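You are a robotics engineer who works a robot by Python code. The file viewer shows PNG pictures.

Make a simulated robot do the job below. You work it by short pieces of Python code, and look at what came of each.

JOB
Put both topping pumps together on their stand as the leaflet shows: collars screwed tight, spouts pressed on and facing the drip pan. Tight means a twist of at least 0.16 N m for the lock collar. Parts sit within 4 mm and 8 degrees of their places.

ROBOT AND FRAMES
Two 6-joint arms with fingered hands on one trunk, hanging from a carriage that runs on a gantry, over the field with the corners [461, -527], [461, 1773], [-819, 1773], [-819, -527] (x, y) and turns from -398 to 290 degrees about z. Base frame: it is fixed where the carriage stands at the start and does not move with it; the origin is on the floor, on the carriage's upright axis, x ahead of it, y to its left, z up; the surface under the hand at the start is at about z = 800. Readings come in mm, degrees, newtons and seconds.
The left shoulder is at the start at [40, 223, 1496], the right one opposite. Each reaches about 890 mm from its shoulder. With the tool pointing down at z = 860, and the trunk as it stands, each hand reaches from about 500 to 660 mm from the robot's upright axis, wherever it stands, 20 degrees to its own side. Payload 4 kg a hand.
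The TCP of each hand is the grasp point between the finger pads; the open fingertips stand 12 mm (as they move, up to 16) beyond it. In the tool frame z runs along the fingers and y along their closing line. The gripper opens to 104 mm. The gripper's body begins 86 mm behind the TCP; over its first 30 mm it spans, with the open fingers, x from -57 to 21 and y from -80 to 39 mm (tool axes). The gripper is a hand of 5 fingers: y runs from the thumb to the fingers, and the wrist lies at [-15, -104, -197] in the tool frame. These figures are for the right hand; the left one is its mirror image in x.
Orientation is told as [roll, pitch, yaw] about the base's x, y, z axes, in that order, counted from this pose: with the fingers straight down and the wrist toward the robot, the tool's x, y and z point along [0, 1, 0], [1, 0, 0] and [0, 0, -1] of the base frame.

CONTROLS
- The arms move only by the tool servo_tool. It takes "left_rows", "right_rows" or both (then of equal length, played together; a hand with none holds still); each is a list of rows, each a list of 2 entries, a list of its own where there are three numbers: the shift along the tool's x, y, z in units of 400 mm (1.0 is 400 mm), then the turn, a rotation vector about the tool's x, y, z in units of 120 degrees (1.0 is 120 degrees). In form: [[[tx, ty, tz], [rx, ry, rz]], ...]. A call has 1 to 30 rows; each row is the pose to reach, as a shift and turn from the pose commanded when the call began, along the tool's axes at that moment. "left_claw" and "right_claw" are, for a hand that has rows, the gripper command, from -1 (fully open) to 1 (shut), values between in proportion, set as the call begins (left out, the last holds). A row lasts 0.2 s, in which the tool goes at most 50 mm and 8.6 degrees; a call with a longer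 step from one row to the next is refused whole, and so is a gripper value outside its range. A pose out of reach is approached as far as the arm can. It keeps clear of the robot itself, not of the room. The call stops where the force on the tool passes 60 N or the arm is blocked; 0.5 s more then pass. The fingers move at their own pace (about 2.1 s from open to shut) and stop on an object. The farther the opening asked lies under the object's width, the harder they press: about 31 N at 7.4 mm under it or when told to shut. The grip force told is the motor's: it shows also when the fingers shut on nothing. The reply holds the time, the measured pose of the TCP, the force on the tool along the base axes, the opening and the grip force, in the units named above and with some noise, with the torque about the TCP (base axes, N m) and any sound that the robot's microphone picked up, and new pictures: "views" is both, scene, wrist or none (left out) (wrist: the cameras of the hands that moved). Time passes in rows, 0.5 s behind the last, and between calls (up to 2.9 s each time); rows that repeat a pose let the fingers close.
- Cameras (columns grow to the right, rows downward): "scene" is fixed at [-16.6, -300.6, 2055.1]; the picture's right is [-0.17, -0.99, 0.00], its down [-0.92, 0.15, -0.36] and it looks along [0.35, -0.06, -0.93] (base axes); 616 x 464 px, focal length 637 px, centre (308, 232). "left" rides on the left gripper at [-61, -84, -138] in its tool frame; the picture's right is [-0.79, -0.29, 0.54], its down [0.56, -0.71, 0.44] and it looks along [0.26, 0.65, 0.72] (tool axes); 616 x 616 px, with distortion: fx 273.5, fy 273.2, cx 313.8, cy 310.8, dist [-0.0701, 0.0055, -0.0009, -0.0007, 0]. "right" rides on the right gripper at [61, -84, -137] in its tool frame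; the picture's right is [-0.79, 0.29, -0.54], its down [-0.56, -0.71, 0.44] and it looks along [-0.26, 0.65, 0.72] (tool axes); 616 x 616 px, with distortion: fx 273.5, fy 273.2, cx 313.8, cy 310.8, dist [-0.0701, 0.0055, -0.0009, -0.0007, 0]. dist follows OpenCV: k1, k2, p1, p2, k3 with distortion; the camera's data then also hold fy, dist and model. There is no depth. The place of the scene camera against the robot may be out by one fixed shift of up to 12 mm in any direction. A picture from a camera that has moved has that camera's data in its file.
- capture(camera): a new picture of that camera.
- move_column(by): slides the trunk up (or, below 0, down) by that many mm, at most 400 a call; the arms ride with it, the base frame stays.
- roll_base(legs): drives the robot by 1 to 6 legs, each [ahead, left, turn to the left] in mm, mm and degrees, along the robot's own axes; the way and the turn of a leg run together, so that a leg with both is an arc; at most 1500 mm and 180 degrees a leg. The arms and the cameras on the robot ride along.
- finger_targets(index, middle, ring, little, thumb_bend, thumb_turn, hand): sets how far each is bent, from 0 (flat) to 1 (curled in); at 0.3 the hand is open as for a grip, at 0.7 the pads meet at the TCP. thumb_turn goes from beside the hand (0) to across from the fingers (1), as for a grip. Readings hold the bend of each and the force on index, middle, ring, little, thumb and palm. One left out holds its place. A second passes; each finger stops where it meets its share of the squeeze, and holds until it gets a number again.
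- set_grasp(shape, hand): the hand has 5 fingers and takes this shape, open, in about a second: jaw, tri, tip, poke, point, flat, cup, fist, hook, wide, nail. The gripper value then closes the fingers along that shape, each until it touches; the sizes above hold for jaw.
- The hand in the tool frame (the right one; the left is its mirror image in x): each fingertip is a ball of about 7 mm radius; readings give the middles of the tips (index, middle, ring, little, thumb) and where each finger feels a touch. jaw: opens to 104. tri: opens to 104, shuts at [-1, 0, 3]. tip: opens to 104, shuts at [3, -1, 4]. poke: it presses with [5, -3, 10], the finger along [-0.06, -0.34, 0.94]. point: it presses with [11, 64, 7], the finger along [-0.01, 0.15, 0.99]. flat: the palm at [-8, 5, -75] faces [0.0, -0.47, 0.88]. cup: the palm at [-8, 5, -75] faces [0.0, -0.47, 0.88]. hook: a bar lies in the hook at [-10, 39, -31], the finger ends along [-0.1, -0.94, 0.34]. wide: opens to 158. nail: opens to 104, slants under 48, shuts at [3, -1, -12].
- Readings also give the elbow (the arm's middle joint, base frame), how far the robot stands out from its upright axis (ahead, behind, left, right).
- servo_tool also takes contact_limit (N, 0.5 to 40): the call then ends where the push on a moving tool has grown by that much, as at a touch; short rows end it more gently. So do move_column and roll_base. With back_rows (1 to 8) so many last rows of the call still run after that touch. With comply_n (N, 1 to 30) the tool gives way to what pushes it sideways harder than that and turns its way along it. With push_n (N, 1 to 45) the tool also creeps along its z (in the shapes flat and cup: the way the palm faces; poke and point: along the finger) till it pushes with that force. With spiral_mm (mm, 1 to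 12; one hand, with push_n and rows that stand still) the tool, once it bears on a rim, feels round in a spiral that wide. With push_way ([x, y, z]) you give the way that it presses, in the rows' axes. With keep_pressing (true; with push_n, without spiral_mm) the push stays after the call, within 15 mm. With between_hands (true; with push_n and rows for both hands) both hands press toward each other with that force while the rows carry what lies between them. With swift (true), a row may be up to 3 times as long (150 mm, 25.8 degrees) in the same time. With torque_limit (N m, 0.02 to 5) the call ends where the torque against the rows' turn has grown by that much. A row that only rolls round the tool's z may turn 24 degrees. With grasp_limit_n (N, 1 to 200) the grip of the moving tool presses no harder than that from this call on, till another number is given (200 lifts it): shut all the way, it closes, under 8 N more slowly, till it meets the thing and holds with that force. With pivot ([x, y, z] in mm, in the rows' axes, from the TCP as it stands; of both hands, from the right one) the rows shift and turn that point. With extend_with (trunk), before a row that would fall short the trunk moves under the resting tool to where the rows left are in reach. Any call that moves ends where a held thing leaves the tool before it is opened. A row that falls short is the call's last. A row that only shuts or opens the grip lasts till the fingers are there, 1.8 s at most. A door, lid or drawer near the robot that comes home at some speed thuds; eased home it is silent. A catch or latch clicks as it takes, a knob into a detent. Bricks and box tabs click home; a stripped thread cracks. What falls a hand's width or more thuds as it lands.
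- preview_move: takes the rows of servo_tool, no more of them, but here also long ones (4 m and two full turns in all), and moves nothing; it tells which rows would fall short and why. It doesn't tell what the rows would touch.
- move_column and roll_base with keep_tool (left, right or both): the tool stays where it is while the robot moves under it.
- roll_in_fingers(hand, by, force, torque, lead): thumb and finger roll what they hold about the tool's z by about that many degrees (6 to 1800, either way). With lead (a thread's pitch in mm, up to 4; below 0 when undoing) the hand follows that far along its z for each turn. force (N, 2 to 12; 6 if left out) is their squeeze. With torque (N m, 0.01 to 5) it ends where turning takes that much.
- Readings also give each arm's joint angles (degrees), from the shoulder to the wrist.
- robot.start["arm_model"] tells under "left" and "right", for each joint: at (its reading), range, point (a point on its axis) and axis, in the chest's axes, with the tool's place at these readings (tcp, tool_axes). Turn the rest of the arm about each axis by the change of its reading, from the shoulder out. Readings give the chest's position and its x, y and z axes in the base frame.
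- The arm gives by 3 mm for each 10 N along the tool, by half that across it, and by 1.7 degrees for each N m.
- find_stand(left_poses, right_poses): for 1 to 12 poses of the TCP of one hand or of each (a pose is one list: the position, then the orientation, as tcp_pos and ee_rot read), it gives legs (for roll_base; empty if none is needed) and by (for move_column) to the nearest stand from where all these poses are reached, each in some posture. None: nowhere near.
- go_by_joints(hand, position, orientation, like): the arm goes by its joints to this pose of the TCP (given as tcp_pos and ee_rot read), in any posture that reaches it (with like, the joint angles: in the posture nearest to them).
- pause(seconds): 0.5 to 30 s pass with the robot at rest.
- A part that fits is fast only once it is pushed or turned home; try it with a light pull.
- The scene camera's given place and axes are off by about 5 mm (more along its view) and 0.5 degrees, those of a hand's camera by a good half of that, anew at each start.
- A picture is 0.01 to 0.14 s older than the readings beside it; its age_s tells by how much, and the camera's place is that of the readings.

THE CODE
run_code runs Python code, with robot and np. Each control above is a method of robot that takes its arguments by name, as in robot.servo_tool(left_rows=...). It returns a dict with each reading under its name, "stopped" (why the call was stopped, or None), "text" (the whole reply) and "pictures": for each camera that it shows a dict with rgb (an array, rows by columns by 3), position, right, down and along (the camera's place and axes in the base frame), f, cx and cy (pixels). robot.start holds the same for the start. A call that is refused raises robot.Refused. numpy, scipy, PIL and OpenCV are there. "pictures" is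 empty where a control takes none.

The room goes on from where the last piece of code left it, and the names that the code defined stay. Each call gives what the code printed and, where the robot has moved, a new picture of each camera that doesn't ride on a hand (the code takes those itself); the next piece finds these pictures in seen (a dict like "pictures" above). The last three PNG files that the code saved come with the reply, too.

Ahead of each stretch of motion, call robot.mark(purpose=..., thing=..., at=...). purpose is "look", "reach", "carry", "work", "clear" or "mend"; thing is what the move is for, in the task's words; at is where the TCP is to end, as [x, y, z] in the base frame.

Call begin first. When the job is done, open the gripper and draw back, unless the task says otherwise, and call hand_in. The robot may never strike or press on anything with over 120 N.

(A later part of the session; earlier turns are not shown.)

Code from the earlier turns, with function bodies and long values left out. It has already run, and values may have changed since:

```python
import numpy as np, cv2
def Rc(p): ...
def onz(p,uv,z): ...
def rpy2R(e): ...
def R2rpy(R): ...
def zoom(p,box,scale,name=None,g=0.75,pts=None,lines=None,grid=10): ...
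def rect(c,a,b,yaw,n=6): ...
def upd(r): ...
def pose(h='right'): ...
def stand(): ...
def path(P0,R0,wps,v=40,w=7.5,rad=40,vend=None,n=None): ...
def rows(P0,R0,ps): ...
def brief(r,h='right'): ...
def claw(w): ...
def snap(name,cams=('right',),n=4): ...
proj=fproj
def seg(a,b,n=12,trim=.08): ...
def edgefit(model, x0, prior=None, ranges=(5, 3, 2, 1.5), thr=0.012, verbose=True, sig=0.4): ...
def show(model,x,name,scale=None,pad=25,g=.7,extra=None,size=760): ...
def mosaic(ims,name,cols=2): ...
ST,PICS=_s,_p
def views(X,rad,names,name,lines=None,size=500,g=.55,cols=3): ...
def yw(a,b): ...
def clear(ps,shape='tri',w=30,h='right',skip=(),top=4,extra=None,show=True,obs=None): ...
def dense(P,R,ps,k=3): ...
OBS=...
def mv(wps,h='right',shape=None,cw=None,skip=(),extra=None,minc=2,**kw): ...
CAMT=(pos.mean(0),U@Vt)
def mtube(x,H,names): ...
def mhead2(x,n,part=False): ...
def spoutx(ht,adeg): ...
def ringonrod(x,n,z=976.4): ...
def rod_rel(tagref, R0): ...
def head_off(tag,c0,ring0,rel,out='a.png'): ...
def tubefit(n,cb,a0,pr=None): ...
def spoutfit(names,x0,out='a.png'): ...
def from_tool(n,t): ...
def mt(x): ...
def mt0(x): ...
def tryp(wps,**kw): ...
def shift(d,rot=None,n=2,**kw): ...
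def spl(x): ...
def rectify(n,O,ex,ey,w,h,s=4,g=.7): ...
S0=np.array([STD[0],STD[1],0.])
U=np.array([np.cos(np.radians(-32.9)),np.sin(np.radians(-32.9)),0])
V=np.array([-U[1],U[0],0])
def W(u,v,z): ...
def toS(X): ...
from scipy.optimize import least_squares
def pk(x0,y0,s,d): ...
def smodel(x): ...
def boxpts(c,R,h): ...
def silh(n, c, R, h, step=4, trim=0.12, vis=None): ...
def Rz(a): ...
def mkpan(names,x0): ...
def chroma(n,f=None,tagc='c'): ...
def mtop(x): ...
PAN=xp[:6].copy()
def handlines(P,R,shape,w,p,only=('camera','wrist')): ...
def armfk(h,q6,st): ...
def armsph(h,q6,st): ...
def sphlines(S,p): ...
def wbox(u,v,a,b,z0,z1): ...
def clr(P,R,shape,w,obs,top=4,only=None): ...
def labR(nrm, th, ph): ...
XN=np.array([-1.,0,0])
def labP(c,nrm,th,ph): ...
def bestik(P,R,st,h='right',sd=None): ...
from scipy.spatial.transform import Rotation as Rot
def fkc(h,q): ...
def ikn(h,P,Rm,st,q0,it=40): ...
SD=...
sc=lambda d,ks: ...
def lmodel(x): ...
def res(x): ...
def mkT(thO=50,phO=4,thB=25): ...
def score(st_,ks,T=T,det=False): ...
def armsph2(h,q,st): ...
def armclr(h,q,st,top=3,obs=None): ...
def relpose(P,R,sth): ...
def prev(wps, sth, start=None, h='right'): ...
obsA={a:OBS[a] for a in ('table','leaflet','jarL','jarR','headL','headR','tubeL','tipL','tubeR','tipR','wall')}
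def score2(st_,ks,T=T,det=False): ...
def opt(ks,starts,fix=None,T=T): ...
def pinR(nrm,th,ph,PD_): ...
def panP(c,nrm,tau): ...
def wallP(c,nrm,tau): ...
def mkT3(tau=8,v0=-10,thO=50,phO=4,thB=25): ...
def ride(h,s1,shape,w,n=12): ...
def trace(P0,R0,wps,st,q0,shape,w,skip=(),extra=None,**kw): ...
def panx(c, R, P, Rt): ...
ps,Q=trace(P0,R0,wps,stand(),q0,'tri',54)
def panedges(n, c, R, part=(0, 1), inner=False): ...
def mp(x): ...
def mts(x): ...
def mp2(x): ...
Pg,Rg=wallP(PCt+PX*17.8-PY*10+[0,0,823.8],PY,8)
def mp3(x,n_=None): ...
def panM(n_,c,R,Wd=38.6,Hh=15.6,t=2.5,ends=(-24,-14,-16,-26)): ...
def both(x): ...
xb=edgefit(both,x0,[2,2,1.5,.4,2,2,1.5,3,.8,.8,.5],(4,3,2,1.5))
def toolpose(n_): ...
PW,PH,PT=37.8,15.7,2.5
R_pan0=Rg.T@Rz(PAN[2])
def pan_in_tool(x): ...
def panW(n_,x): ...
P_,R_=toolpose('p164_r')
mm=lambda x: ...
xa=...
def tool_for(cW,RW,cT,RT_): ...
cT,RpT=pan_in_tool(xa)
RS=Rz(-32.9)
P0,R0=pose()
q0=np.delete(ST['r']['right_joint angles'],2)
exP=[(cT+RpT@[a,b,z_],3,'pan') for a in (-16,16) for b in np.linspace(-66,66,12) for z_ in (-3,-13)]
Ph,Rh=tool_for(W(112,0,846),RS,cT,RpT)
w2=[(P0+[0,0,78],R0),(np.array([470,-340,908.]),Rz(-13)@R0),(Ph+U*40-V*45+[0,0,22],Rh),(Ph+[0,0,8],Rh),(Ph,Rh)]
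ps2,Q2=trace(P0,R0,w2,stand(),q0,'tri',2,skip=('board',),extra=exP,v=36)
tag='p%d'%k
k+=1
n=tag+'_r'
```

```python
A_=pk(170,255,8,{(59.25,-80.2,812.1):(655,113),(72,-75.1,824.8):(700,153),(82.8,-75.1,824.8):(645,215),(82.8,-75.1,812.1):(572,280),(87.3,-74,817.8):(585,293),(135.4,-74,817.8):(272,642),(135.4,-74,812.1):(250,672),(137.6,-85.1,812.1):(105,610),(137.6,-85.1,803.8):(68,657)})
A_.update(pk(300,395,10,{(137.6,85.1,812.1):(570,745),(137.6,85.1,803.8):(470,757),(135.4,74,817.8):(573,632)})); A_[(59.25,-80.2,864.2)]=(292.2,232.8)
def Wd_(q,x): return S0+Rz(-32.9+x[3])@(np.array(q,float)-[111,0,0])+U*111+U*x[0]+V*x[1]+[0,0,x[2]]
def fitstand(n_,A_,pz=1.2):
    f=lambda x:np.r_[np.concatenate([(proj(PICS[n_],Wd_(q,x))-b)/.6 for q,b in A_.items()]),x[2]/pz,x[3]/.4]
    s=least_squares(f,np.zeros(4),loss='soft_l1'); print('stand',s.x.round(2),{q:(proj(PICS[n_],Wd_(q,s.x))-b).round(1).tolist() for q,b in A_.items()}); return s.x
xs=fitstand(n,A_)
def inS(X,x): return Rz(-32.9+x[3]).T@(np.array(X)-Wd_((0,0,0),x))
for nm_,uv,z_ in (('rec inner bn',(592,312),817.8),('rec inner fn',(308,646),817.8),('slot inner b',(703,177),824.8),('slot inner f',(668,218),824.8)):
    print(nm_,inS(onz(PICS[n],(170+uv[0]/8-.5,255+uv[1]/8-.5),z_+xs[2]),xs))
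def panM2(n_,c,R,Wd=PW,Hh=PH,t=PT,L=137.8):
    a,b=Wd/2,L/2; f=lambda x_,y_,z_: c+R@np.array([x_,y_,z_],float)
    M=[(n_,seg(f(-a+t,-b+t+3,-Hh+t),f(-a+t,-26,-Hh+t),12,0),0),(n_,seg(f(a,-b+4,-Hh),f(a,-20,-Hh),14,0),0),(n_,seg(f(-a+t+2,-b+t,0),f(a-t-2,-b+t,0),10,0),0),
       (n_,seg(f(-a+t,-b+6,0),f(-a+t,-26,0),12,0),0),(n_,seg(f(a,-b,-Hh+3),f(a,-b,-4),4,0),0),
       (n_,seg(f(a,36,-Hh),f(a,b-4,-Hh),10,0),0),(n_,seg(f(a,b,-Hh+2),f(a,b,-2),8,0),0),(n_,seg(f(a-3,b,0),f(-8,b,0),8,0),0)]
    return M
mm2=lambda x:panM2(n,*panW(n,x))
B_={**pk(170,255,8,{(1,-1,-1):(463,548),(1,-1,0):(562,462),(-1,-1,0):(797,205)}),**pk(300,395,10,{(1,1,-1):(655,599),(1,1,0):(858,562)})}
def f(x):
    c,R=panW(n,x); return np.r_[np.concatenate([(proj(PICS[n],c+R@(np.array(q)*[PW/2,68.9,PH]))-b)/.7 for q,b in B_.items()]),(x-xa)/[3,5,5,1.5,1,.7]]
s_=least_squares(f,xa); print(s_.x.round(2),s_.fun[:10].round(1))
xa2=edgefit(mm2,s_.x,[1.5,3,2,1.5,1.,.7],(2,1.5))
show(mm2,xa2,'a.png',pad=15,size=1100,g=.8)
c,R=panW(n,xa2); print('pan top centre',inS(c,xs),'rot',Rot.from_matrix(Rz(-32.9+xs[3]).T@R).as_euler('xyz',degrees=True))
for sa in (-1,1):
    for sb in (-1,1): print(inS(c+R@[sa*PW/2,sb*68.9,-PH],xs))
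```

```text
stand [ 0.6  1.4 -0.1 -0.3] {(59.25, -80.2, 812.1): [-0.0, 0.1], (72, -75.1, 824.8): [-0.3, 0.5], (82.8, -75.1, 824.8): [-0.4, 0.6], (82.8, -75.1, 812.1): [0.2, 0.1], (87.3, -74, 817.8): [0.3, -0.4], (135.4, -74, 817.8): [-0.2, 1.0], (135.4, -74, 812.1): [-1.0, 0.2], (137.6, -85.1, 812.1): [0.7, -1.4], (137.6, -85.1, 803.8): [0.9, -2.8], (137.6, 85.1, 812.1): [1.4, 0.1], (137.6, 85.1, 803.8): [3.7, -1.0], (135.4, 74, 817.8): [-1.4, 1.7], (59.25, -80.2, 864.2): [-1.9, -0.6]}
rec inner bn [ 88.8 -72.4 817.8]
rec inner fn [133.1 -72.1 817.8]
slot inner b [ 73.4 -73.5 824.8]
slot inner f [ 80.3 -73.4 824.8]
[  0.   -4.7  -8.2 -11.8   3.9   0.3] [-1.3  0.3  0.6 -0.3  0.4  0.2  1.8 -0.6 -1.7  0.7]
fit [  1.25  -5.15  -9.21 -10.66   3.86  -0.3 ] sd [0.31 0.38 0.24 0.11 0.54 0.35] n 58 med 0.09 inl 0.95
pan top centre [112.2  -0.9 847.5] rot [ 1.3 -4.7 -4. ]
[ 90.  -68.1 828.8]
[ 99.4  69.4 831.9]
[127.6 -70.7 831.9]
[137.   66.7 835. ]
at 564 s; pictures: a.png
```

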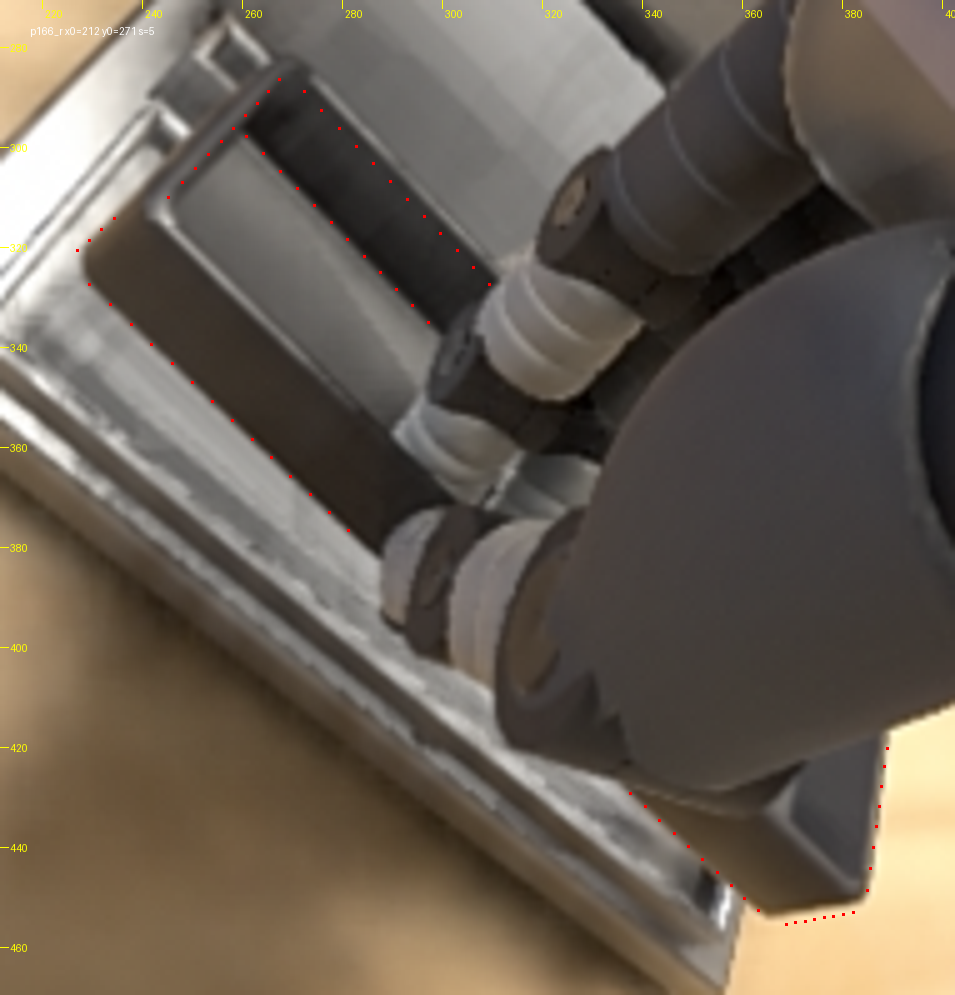

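```python
xa3=(s_.x+xa2)/2; xa3[3]=-11.6
def goto_rel(cW,RW,cT_,RT_,n_,nrows=3,**kw):
    # move so that the held thing (cT_,RT_ in the tool) comes to (cW,RW) as seen in picture n_
    Pn,Rn=toolpose(n_); P1,R1=tool_for(cW,RW,cT_,RT_)
    t=Rn.T@(P1-Pn); rv=Rot.from_matrix(Rn.T@R1).as_rotvec(degrees=True); print('shift',Rn@t,'turn',Rn@rv)
    fr=np.linspace(0,1,nrows+1)[1:]
    return [[list(t*a/400),list(rv*a/120)] for a in fr]
cT,RpT=pan_in_tool(xa3)
rws=goto_rel(Wd_((111.1,0,817.8+PH+5),xs),Rz(-32.9+xs[3]),cT,RpT,n)
P0,R0=pose()
r=upd(robot.servo_tool(right_rows=rws)); brief(r)
tag='p%d'%k; snap(tag,('right','scene')); k+=1; n=tag+'_r'
LS=[seg(Wd_(a,xs),Wd_(b,xs),20,0) for a,b in (((87.3,-74,817.8),(135.4,-74,817.8)),((135.4,-74,817.8),(135.4,74,817.8)),((137.6,-85.1,812.1),(137.6,85.1,812.1)))]
show(lambda x:mm2(x)+[(n,l,0) for l in LS],xa3,'a.png',pad=15,size=1300,g=.8)
zoom(PICS[tag+'_s'],(100,195,195,285),9,name='c.png',g=.7,grid=10)
```

```text
shift [  0.7   0.9 -10.2] turn [2.  4.  3.5]
t=565.5 right pos [518.5, -70.5, 839.6] rot [-8.2, -5.7, 154.9] F [0.2, -0.3, -0.5] T [0.0, -0.02, 0.0] w 0.0 g 21.9 ff [10.3, 9.5, 0.1, 0.0, 19.9, 0.1]
   right_touch : [[6.0, 1.2, 3.0], [-9.3, -1.3, 2.4], None, None, [-0.4, -3.0, 2.2]]
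   right hand out of reach, approached as far as the arm can : row 3 (row 3: the arm is stretched; short by 4.0 mm and 1.0 degrees)
   right joints allow a turn about the tool's z of : [10.0, 0.0]
at 565 s; pictures: scene, a.png, c.png
```

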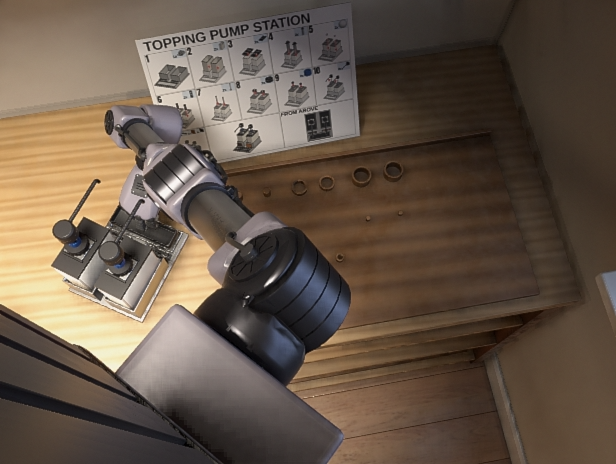

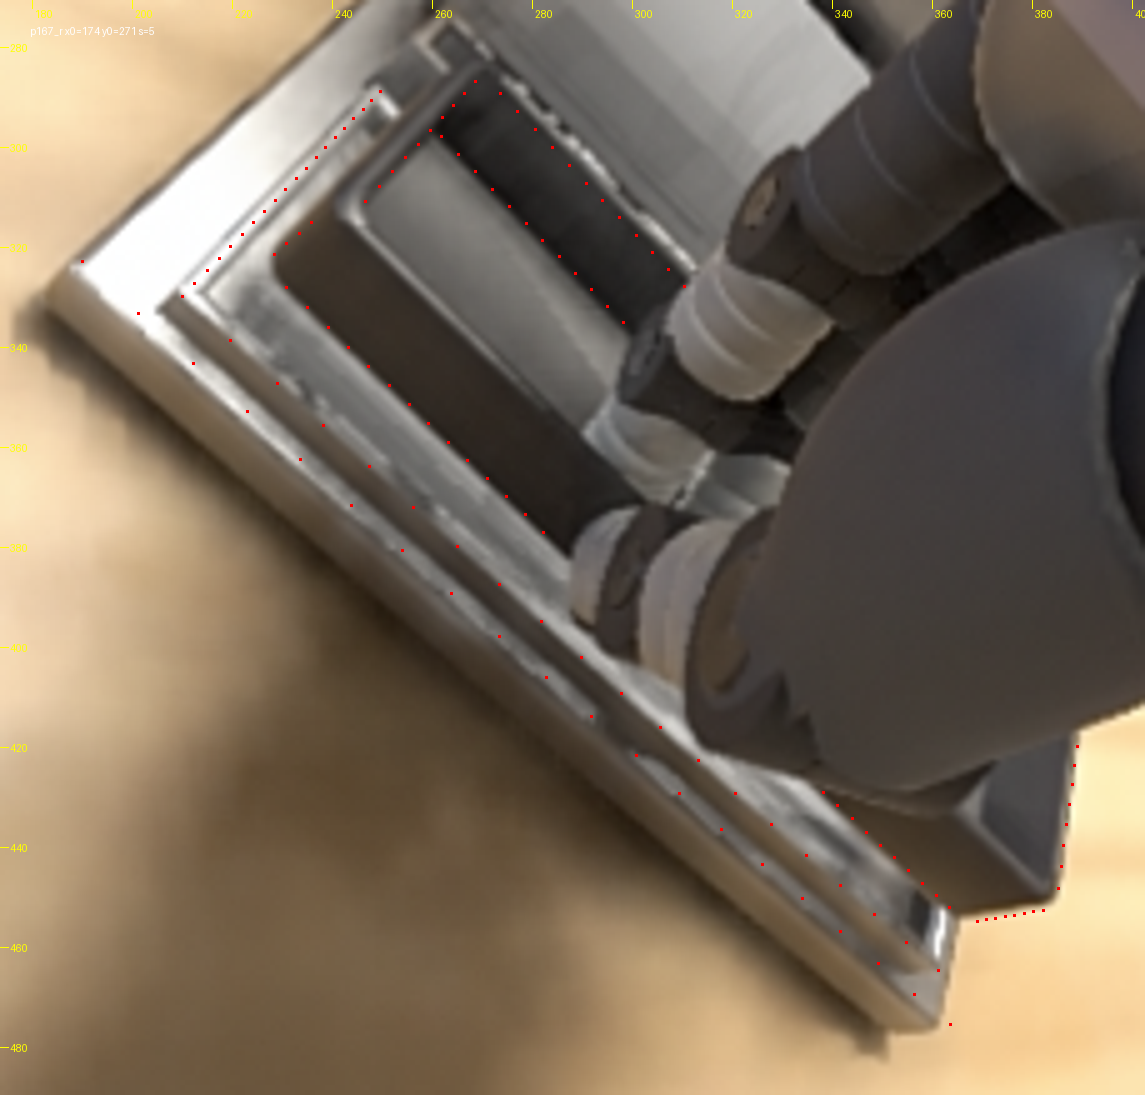

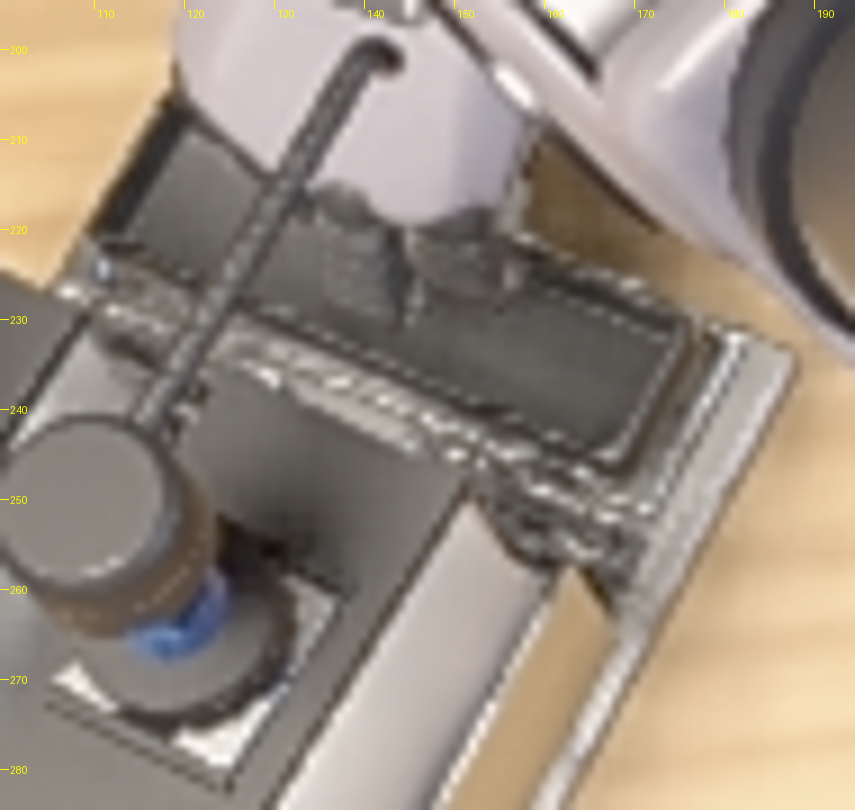

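```python
print(ST['r']['right_joint angles'],stand())
q0=np.delete(ST['r']['right_joint angles'],2); s0=stand()
Pf,Rf=tool_for(Wd_((111.1,0,812.1+PH),xs),Rz(-32.9+xs[3]),cT,RpT); P0,R0=pose()
for dz in (0,-20,-30,-40,-50,-60):
    st=(s0[0],s0[1],s0[2]+dz,s0[3])
    for P,R in ((P0,R0),(Pf,Rf)):
        q,e,m=ikn('right',P,R,st,[30,14,45,50,-91,-127]); print(dz,q.round(),round(e,1),armclr('right',q,st,2),end=' | ')
    print()
```

```text
[44.6, 13.6, 0.0, 14.9, 48.6, -85.5, -141.1] (-35.2, -173.4, 1453.6, 42.7)
0 [  42.   14.   19.   49.  -87. -139.] 0.7 [(59, 'tipL', 'wristbody'), (59, 'tubeL', 'wristbody')] | 0 [  46.   13.   10.   49.  -84. -144.] 16.0 [(53, 'tipL', 'wristbody'), (54, 'tubeL', 'wristbody')] | 
-20 [  33.   15.   41.   52.  -95. -129.] 0.0 [(54, 'tipR', 'forearm'), (54, 'tubeR', 'forearm')] | -20 [  41.   14.   23.   50.  -90. -138.] 2.8 [(55, 'tipR', 'forearm'), (55, 'tubeR', 'forearm')] | 
-30 [  31.   15.   47.   53.  -97. -127.] 0.0 [(51, 'tipR', 'forearm'), (52, 'tubeR', 'forearm')] | -30 [  38.   14.   31.   51.  -94. -134.] 0.0 [(50, 'tipR', 'forearm'), (50, 'tubeR', 'forearm')] | 
-40 [  29.   15.   51.   54.  -99. -124.] 0.0 [(50, 'tipR', 'forearm'), (50, 'tubeR', 'forearm')] | -40 [  34.   15.   39.   52.  -96. -130.] 0.0 [(46, 'tipR', 'forearm'), (47, 'tubeR', 'forearm')] | 
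-50 [  28.   16.   55.   54. -100. -122.] 0.0 [(48, 'tipR', 'forearm'), (49, 'tubeR', 'forearm')] | -50 [  32.   15.   45.   53.  -99. -127.] 0.0 [(44, 'tipR', 'forearm'), (44, 'tubeR', 'forearm')] | 
-60 [  27.   16.   58.   55. -102. -120.] 0.0 [(47, 'tipR', 'forearm'), (48, 'tubeR', 'forearm')] | -60 [  31.   16.   50.   54. -100. -125.] 0.0 [(42, 'tipR', 'forearm'), (43, 'tubeR', 'forearm')] |
at 565 s; pictures: none, as the robot has not moved
```

```python
r=upd(robot.move_column(by=-50,keep_tool='right',contact_limit=5)); brief(r); print(stand(),ST['r']['right_joint angles'],ST['r']['left_tcp_pos'])
tag='p%d'%k; snap(tag,('right','scene')); k+=1; n=tag+'_r'
def standM(n_,x):
    g=lambda a,b,m=12:(n_,seg(Wd_(a,x),Wd_(b,x),m,.06),0)
    return [g((135.4,-74,817.8),(135.4,60,817.8),24),g((137.6,-85.1,812.1),(137.6,85.1,812.1),24),g((137.6,-85.1,811),(40,-85.1,811),16),g((137.6,85.1,812.1),(122,85.1,812.1),4),g((133.2,-72.2,817.8),(90,-72.2,817.8),8)]
show(lambda x:mm2(x)+standM(n,xs),xa3,'a.png',pad=15,size=1300,g=.8)
```

```text
t=569.3 right pos [518.8, -70.7, 840.1] rot [-8.1, -5.9, 154.8] F [-0.5, -0.4, 0.2] T [0.0, 0.04, -0.03] w 0.0 g 22.5 ff [11.2, 9.4, 0.0, 0.0, 20.6, 0.0]
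   right_touch : [[6.3, 0.6, 3.3], [-8.8, -2.3, 3.0], None, None, [0.0, -3.4, 2.1]]
(-34.5, -172.8, 1404.6, 42.7) [28.2, 16.0, 0.0, 55.0, 54.8, -100.6, -121.7] [281.7, 252.2, 958.1]
at 569 s; pictures: scene, a.png
```

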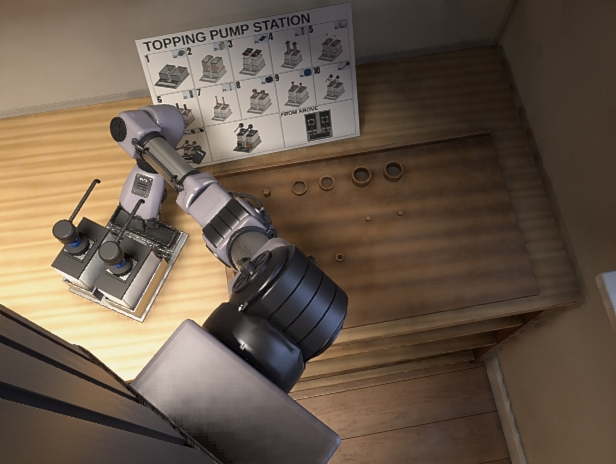

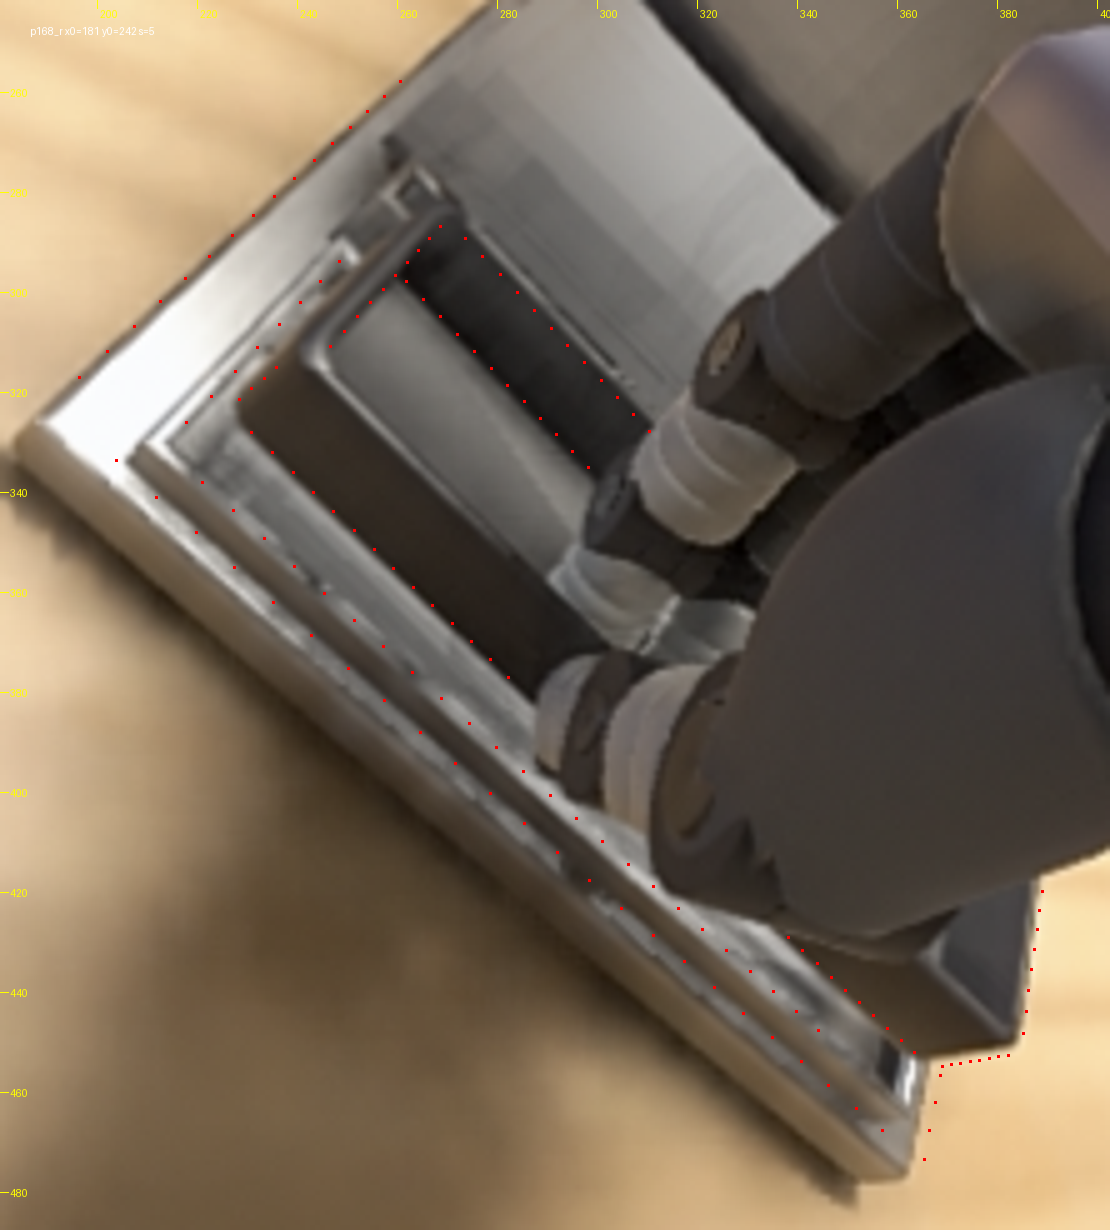

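```python
A_=pk(181,242,5,{(59.25,-80.2,812.1):(383,143),(72,-75.1,824.8):(417,168),(82.8,-75.1,824.8):(392,198),(87.3,-74,817.8):(340,238),(135.4,-74,817.8):(147,442),(135.4,-74,812.1):(128,460),(137.6,-85.1,812.1):(42,423),(137.6,85.1,812.1):(908,1172),(135.4,74,817.8):(908,1115)})
xs=fitstand(n,A_)
B_=pk(181,242,5,{(1,-1,-1):(235,408),(1,-1,0):(299,350),(-1,-1,0):(446,204),(1,1,-1):(918,1058),(1,1,0):(1021,1042)})
s_=least_squares(f,xa3); print(s_.x.round(2),s_.fun[:10].round(1)); xa4=s_.x
c,R=panW(n,xa4); print('pan top centre',inS(c,xs),'rot',Rot.from_matrix(Rz(-32.9+xs[3]).T@R).as_euler('xyz',degrees=True))
for sa in (-1,1):
    for sb in (-1,1): print(inS(c+R@[sa*PW/2,sb*68.9,-PH],xs))
```

```text
stand [ 1.3  1.7 -1.3 -0.4] {(59.25, -80.2, 812.1): [-0.0, -0.2], (72, -75.1, 824.8): [-0.8, -1.2], (82.8, -75.1, 824.8): [-2.6, -0.3], (87.3, -74, 817.8): [0.8, 0.5], (135.4, -74, 817.8): [0.1, 0.6], (135.4, -74, 812.1): [-0.1, 0.5], (137.6, -85.1, 812.1): [1.0, -2.5], (137.6, 85.1, 812.1): [1.9, -0.1], (135.4, 74, 817.8): [-0.5, 0.4]}
[ -0.3  -6.1  -8.  -12.3   3.3   1. ] [-0.9  0.5  1.1  0.7 -0.8 -2.   2.1  0.6 -1.8  0.6]
pan top centre [111.   -1.  841.3] rot [-0.8 -2.4 -0.2]
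[ 92.5 -70.1 825.8]
[ 93.1  67.7 823.9]
[130.3 -70.2 827.3]
[130.8  67.6 825.4]
at 569 s; pictures: none, as the robot has not moved
```

```python
P0,R0=pose(); d=V*1.2-U*.4
pts=[d+[0,0,-z_] for z_ in (2.5,6,9,11.5,13.5,15.5)]
rws=[[list(R0.T@np.array(p)/400),[0,0,0]] for p in pts]
print(robot.preview_move(right_rows=rws)['text'][:60])
robot.mark(purpose='carry',thing='drip pan',at=[float(v) for v in P0+d+[0,0,-13]])
r=upd(robot.servo_tool(right_rows=rws,contact_limit=3)); brief(r)
tag='p%d'%k; snap(tag,('right','scene')); k+=1; n=tag+'_r'
show(lambda x:mm2(x)+standM(n,xs),xa4,'a.png',pad=15,size=1300,g=.8)
c,R=panW(n,xa4); print('pan top centre',inS(c,xs))
```

```text
every row is in reach
right fingertips at the last pose, as 
t=571.0 right pos [519.5, -69.3, 830.0] rot [-8.1, -5.9, 154.8] F [1.3, -1.7, 1.9] T [-0.01, -0.03, -0.01] w 0.0 g 22.2 ff [11.0, 9.6, 0.0, 0.0, 22.3, 0.0]
   STOPPED: stopped in row 6 (right hand): the force on the tool changed by as much as was asked; the commanded pose now lies on the row's line, as far along as the tool got
   right_touch : [[5.8, 1.1, 3.2], [-9.3, -1.5, 3.5], None, None, [-0.2, -3.5, 3.5]]
   right joints allow a turn about the tool's z of : [280.0, -50.0]
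   stopped in row 6 (right hand) : the force on the tool changed by as much as was asked; the commanded pose now lies on the row's line, as far along as the tool got
pan top centre [111.1   0.3 829.4]
at 571 s; pictures: scene, a.png
```

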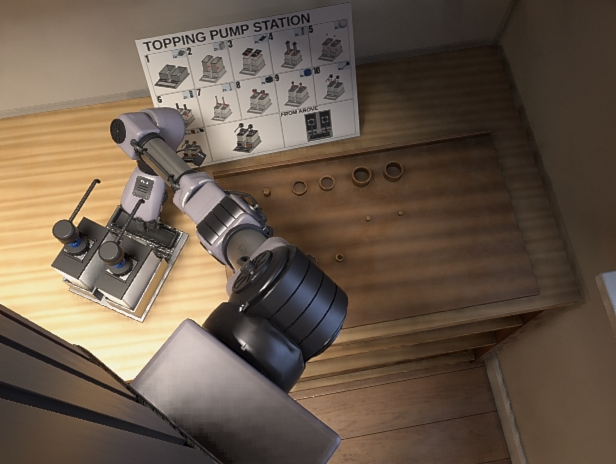

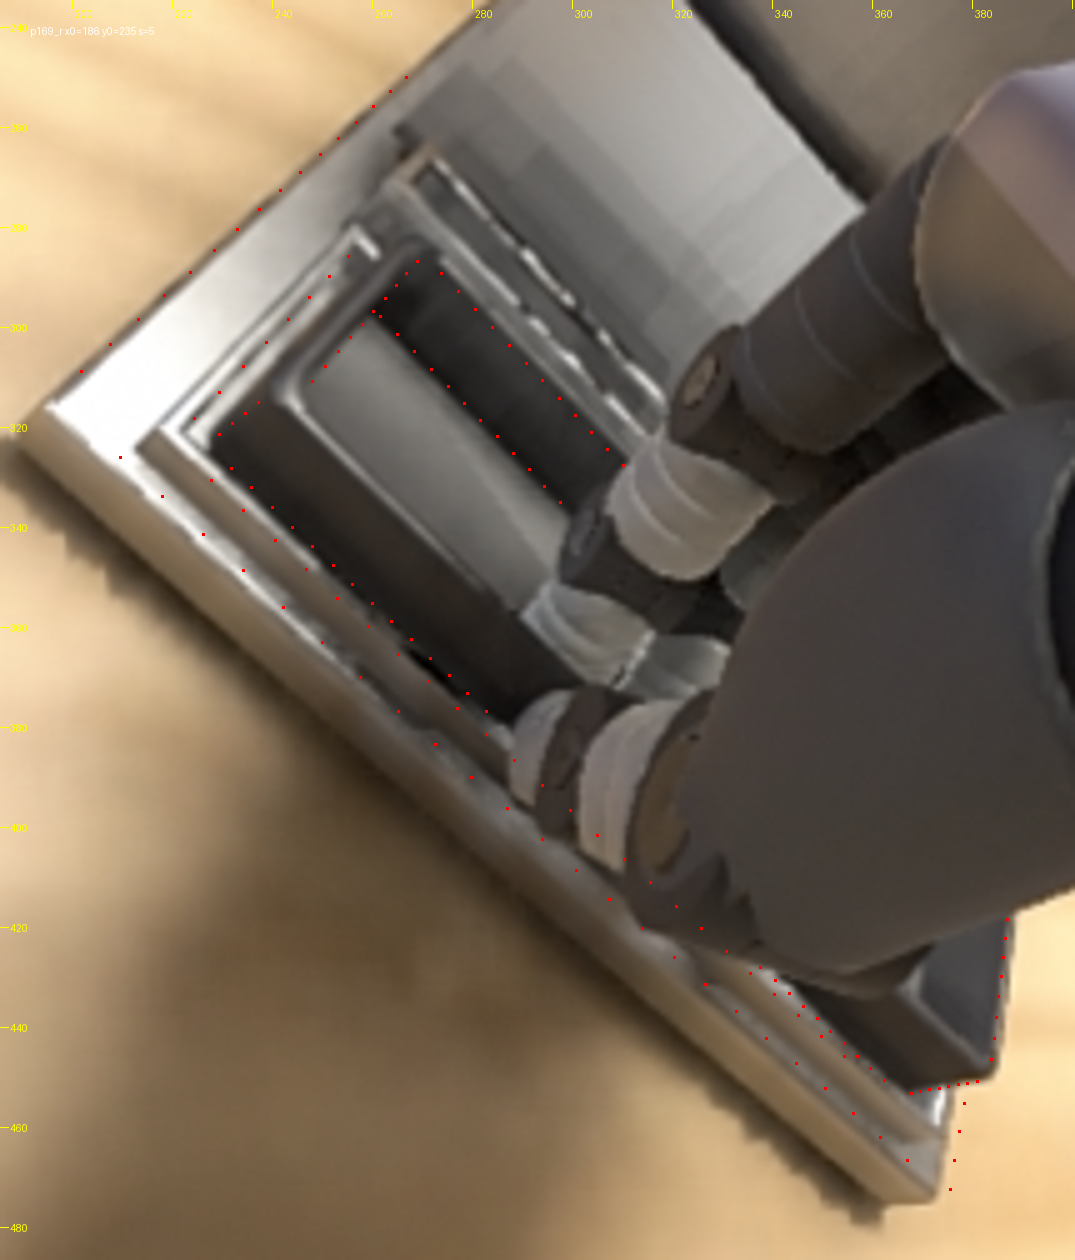

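```python
P0,R0=pose()
Pe=P0+[0,0,50]+U*12
robot.mark(purpose='clear',thing='drip pan',at=[float(v) for v in Pe])
ps=[(P0,R0)]*2+path(P0,R0,[(P0+[0,0,25],R0),(Pe,R0)],v=22,rad=10)
q=np.delete(ST['r']['right_joint angles'],2)
for P,R in ps: q,e,m=ikn('right',P,R,stand(),q)
print(armclr('right',q,stand())); clear(ps[2:],'tri',14,skip=('plate','rimF'))
print(robot.preview_move(right_rows=rows(P0,R0,ps))['text'][:40])
r=upd(robot.servo_tool(right_rows=rows(P0,R0,ps),right_claw=claw(13))); brief(r)
tag='p%d'%k; snap(tag,('right','scene')); k+=1; n=tag+'_r'
mf=lambda x:panM2(n,Wd_((111.1,0,812.1+PH),xs),Rz(-32.9+xs[3]))+standM(n,xs)
show(mf,0,'a.png',pad=15,size=1300,g=.8)
```

```text
[(78, 'tipR', 'forearm'), (79, 'tubeR', 'forearm'), (92, 'leaflet', 'wristbody')]
clear [(22.5, 'wellN', 'middle', 0), (23.0, 'jarR', 'middle', 0), (23.9, 'rimB', 'middletip', 0), (24.9, 'slotN', 'index', 0)]
every row is in reach
right fingertips a
t=573.7 right pos [526.9, -76.2, 880.8] rot [-8.1, -5.9, 154.8] F [0.8, 0.2, 0.9] T [0.02, 0.03, 0.02] w 14.2 g 0.0 ff [0.1, 0.0, 0.0, 0.1, 0.0, 0.0]
   right joints allow a turn about the tool's z of : [260.0, -20.0]
at 574 s; pictures: scene, a.png
```

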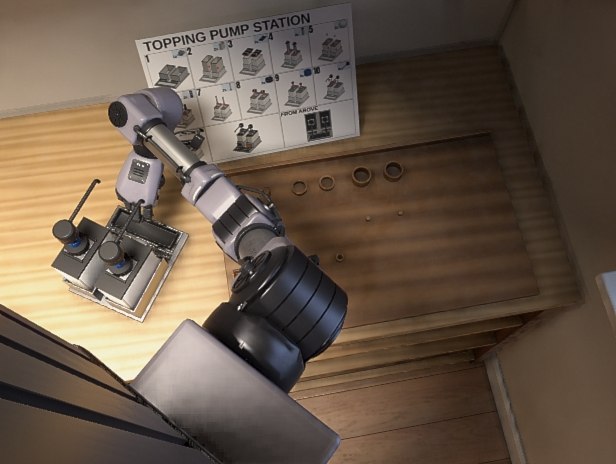

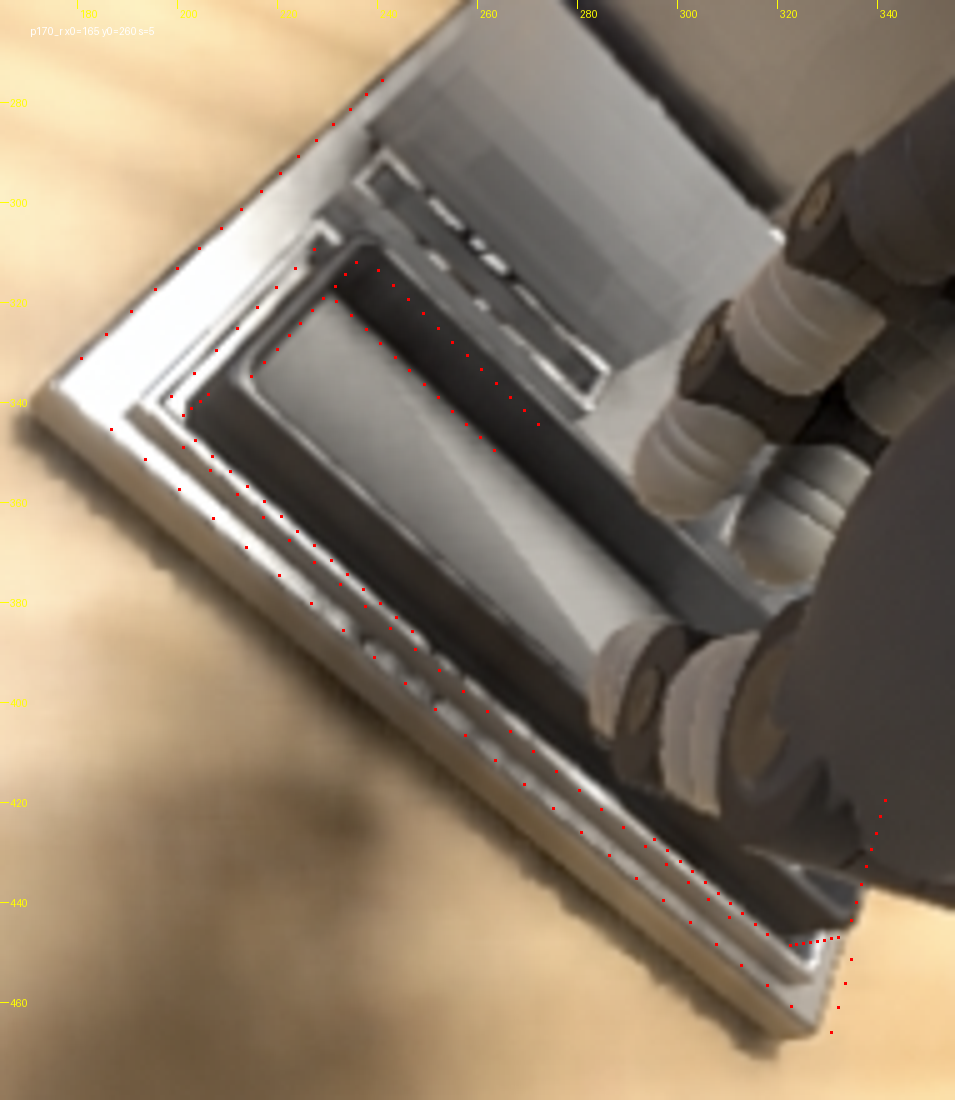

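```python
A_=pk(165,260,5,{(59.25,-80.2,812.1):(365,122),(72,-75.1,824.8):(384,150),(82.8,-75.1,824.8):(352,182),(72,-17.5,824.8):(613,373),(82.8,-17.5,824.8):(591,412),(87.3,-74,817.8):(321,218),(135.4,-74,817.8):(143,402),(135.4,-74,812.1):(124,415),(137.6,-85.1,812.1):(53,383),(137.6,85.1,812.1):(820,1028),(135.4,74,817.8):(815,977)})
xs=fitstand(n,A_)
for nm_,uv in (('front-near',(229,374)),('back-near',(364,233)),('front-far',(857,922)),('back edge',(690,535))):
    print(nm_,inS(onz(PICS[n],(165+uv[0]/5-.5,260+uv[1]/5-.5),827.8+xs[2]),xs))
ns=tag+'_s'
L=[rect(Wd_((111.1,0,827.8),[0,0,0,0]),38,138,-32.9,10),rect(Wd_((111.3,0,817.8),[0,0,0,0]),48,148,-32.9,10)]
im1=zoom(PICS[ns],(100,195,195,265),10,g=.7,grid=0); im2=zoom(PICS[ns],(100,195,195,265),10,g=.7,grid=0,lines=L); mosaic([im1,im2],'a.png',1)
```

```text
stand [ 0.3  0.9 -1.4 -0.1] {(59.25, -80.2, 812.1): [-0.1, 0.7], (72, -75.1, 824.8): [0.0, -0.5], (82.8, -75.1, 824.8): [-0.1, -0.3], (72, -17.5, 824.8): [-0.1, -0.1], (82.8, -17.5, 824.8): [-0.4, -0.2], (87.3, -74, 817.8): [0.1, 0.1], (135.4, -74, 817.8): [-0.6, 0.3], (135.4, -74, 812.1): [0.2, 0.4], (137.6, -85.1, 812.1): [0.5, -1.6], (137.6, 85.1, 812.1): [1.8, -0.1], (135.4, 74, 817.8): [-0.1, 0.4]}
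front-near [128.4 -68.3 827.8]
back-near [ 91.8 -67.8 827.8]
front-far [127.8  71.1 827.8]
back edge [ 90.1   9.8 827.8]
at 574 s; pictures: a.png
```

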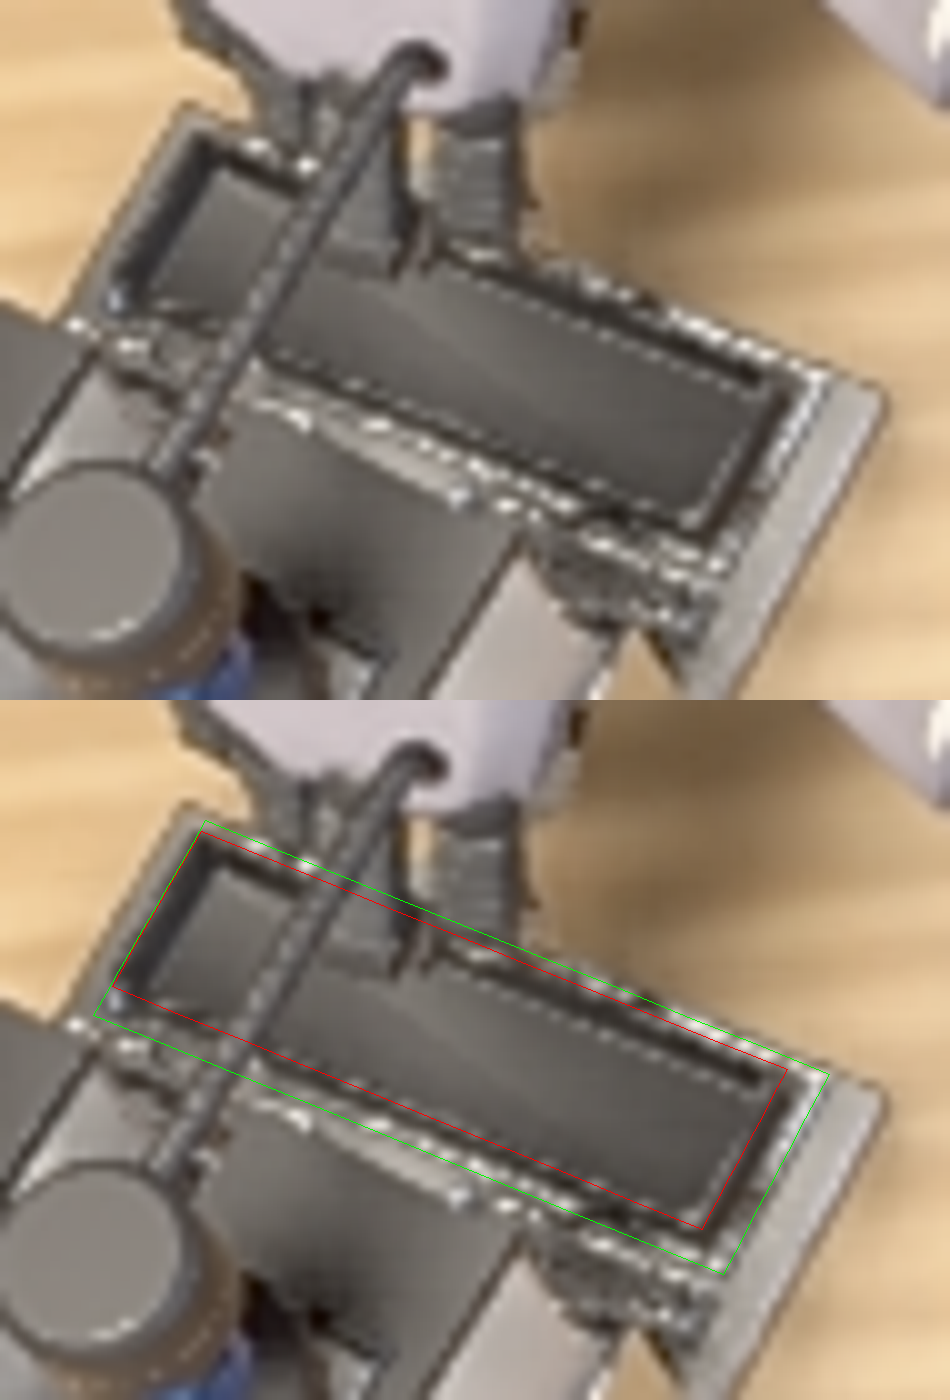

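```python
OBS['pan']=wbox(109.7,1.4,38,138,812,828.3); obsA['tubeR']=OBS['tubeR']
def mkL(thO=50,phO=4,thB=25):
    T={}
    for nm_,y_,v_,th,ph in (('O',-317.3,46.3,thO,phO),('B',-245.5,-46.3,thB,0)):
        T[nm_+'pick']=labP([375.2,y_,851],XN,th,ph); T[nm_+'lift']=labP([375.2,y_,885],XN,th,ph); T[nm_+'place']=labP(W(77.4,v_,851),U,th,ph); T[nm_+'hov']=labP(W(85,v_,872),U,th,ph)
        SD[nm_+'lift']=SD[nm_+'pick']; SD[nm_+'hov']=SD[nm_+'place']
    return T
for args in ((50,4,25),(48,10,25),(50,4,35)):
    TL=mkL(*args); print(args)
    sb=opt(list(TL),[[-68,42,1282,20],[-100,-60,1300,35]],T=TL)
```

```text
(50, 4, 25)
['Opick', 'Olift', 'Oplace', 'Ohov', 'Bpick', 'Blift', 'Bplace', 'Bhov'] (np.float64(-14.27), array([ -54.8,   53.4, 1298.6,   17.9]))
    Opick (14.3, [-36.0, 17.0, 113.0, -47.0, -69.0, 158.0], (59, 'table', 'wristbody'))
    Olift (17.46, [-37.0, 20.0, 120.0, -44.0, -74.0, 155.0], (93, 'table', 'wristbody'))
    Oplace (14.27, [29.0, 18.0, 64.0, 74.0, -90.0, -21.0], (29, 'tipR', 'forearm'))
    Ohov (17.69, [30.0, 19.0, 67.0, 75.0, -92.0, -18.0], (35, 'tipR', 'forearm'))
    Bpick (14.28, [-18.0, 4.0, 119.0, -37.0, -95.0, 120.0], (49, 'jarR', 'wristbody'))
    Blift (14.27, [-17.0, 5.0, 124.0, -37.0, -101.0, 116.0], (59, 'headR', 'wristbody'))
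    Bplace (24.49, [6.0, 27.0, 102.0, 62.0, -83.0, -15.0], (49, 'tipR', 'wristbody'))
    Bhov (30.46, [8.0, 29.0, 104.0, 64.0, -85.0, -12.0], (62, 'tipR', 'wristbody'))
(48, 10, 25)
['Opick', 'Olift', 'Oplace', 'Ohov', 'Bpick', 'Blift', 'Bplace', 'Bhov'] (np.float64(-16.76), array([ -69.3,   66. , 1317. ,   17.2]))
    Opick (16.76, [-31.0, 16.0, 105.0, -51.0, -69.0, 155.0], (50, 'table', 'wristbody'))
    Olift (20.73, [-32.0, 18.0, 112.0, -48.0, -73.0, 151.0], (83, 'table', 'wristbody'))
    Oplace (16.76, [33.0, 18.0, 53.0, 77.0, -87.0, -33.0], (34, 'tipR', 'forearm'))
    Ohov (20.22, [33.0, 19.0, 57.0, 78.0, -89.0, -30.0], (40, 'tipR', 'forearm'))
    Bpick (16.83, [-17.0, 7.0, 114.0, -35.0, -93.0, 122.0], (51, 'jarR', 'wristbody'))
    Blift (16.79, [-15.0, 8.0, 119.0, -34.0, -98.0, 118.0], (62, 'headR', 'wristbody'))
    Bplace (23.24, [9.0, 26.0, 95.0, 62.0, -83.0, -20.0], (46, 'tipR', 'wristbody'))
    Bhov (30.18, [11.0, 27.0, 97.0, 64.0, -84.0, -17.0], (60, 'tipR', 'wristbody'))
(50, 4, 35)
['Opick', 'Olift', 'Oplace', 'Ohov', 'Bpick', 'Blift', 'Bplace', 'Bhov'] (np.float64(-16.14), array([ -86.3,   36.2, 1261.6,   21.9]))
    Opick (16.14, [-35.0, 21.0, 119.0, -42.0, -79.0, 156.0], (59, 'table', 'wristbody'))
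    Olift (18.18, [-35.0, 25.0, 125.0, -38.0, -84.0, 154.0], (93, 'table', 'wristbody'))
    Oplace (16.14, [31.0, 22.0, 66.0, 77.0, -90.0, -16.0], (32, 'tipR', 'forearm'))
    Ohov (19.07, [32.0, 23.0, 68.0, 78.0, -92.0, -14.0], (38, 'tipR', 'forearm'))
    Bpick (16.16, [-20.0, 6.0, 123.0, -40.0, -93.0, 128.0], (64, 'jarR', 'wristbody'))
    Blift (16.2, [-18.0, 7.0, 128.0, -39.0, -99.0, 123.0], (72, 'jarR', 'wristbody'))
    Bplace (27.57, [12.0, 34.0, 95.0, 76.0, -85.0, -9.0], (55, 'tipR', 'wristbody'))
    Bhov (29.42, [13.0, 36.0, 97.0, 77.0, -86.0, -7.0], (67, 'tipR', 'wristbody'))
at 574 s; pictures: none, as the robot has not moved
```

```python
SB=(-72.,60.,1310.,18.); THO,PHO,THB=49,7,27
TL=mkL(THO,PHO,THB)
for a,b in score2(SB,list(TL),TL,det=True).items(): print(a,b)
def viastance(P,R,sfrom,sto):
    A=Rz(sto[3])@Rz(sfrom[3]).T; return np.array(sto[:3])+A@(P-np.array(sfrom[:3])),A@R
HO=labP([375.2,-317.3,851+42],XN,THO,PHO)
s0=stand(); Pa,Ra=viastance(*HO,SB,s0); print(Pa,R2rpy(Ra))
P0,R0=pose(); q0=np.delete(ST['r']['right_joint angles'],2)
ya=R2rpy(Ra)[2]
wps=[(np.array([560,-170,930.]),rpy2R([0,0,110])),(np.array([560,-290,975.]),rpy2R([15,0,40])),(np.array([545,-330,985.]),rpy2R([35,0,-25])),(Pa,Ra)]
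ps,Q=trace(P0,R0,wps,s0,q0,'tri',58,w=8.45)
print(Q[::3].round())
if len(ps)<=30: print(robot.preview_move(right_rows=rows(P0,R0,ps))['text'][:300])
```

```text
Opick (15.48, [-32.0, 18.0, 108.0, -48.0, -69.0, 156.0], (54, 'table', 'wristbody'))
Olift (19.0, [-33.0, 20.0, 115.0, -45.0, -74.0, 153.0], (88, 'table', 'wristbody'))
Oplace (15.02, [33.0, 18.0, 55.0, 75.0, -89.0, -29.0], (30, 'tipR', 'forearm'))
Ohov (18.72, [33.0, 19.0, 58.0, 76.0, -90.0, -26.0], (37, 'tipR', 'forearm'))
Bpick (16.47, [-17.0, 6.0, 115.0, -36.0, -92.0, 123.0], (53, 'jarR', 'wristbody'))
Blift (17.31, [-16.0, 7.0, 120.0, -35.0, -98.0, 120.0], (68, 'headR', 'wristbody'))
Bplace (23.66, [10.0, 27.0, 95.0, 64.0, -83.0, -18.0], (47, 'tipR', 'wristbody'))
Bhov (30.19, [11.0, 29.0, 96.0, 66.0, -85.0, -16.0], (61, 'tipR', 'wristbody'))
[ 524.7 -330.9  986.9] [ 49.4  -1.9 -70.4]
Traceback (most recent call last):
  File "code282", line 11, in <module>
    ps,Q=trace(P0,R0,wps,s0,q0,'tri',58,w=8.45)
         ~~~~~^^^^^^^^^^^^^^^^^^^^^^^^^^^^^^^^^
TypeError: trace() got multiple values for argument 'w'
at 574 s; pictures: none, as the robot has not moved
```

```python
def trace(P0,R0,wps,st,q0,shape,wd,skip=(),extra=None,**kw):
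    ps=path(P0,R0,wps,**kw); q=np.array(q0,float); Q=[];E=[];A=[]
    for P,R in ps:
        q,e,m=ikn('right',P,R,st,q); Q.append(q); E.append(e); A.append(armclr('right',q,st,1)[0])
    Q=np.array(Q); print('rows',len(ps),'err',round(max(E),1),'qmin',Q.min(0).round(),'qmax',Q.max(0).round(),'dq',np.abs(np.diff(Q,axis=0)).max().round(),'arm',min(A))
    clear(dense(P0,R0,ps),shape,wd,skip=skip,extra=extra); return ps,Q
ps,Q=trace(P0,R0,wps,s0,q0,'tri',58,w=8.45)
print(Q[::3].round())
print(robot.preview_move(right_rows=rows(P0,R0,ps[:30]))['text'][:300])
```

```text
rows 30 err 38.6 qmin [ -66.   20.   68.  -50. -104. -111.] qmax [ 25.  89. 120.  84.  11. 172.] dq 68.0 arm (87, 'tipR', 'forearm')
clear [(21.8, 'tipR', 'palm', 3), (23.9, 'jarR', 'middle', 0), (26.5, 'tipL', 'palm', 0), (30.5, 'tubeR', 'palm', 4)]
[[  25.   20.   68.   61. -104. -111.]
 [  13.   31.   84.   70.  -93.  -84.]
 [   2.   43.   95.   76.  -76.  -59.]
 [ -15.   59.  103.   83.  -51.  -34.]
 [ -55.   89.  105.   30.    3.   56.]
 [ -51.   78.   97.  -23.    0.  121.]
 [ -61.   84.  101.  -50.  -23.  172.]
 [ -66.   84.  110.  -39.  -45.  172.]
 [ -55.   58.  119.  -29.  -57.  164.]
 [ -37.   27.  118.  -39.  -71.  151.]]
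right hand would fall short: row 14, 15, 16, 17, 18, 19, 20, 21, 22, 23, 24, 25, 26, 27, 28, 29, 30 (row 14: the arm can't take that pose from this posture; short by 16.0 mm and 9.0 degrees; another posture of the arm reaches the last pose; with extend_with the robot looks for a place from which the
at 574 s; pictures: scene
```

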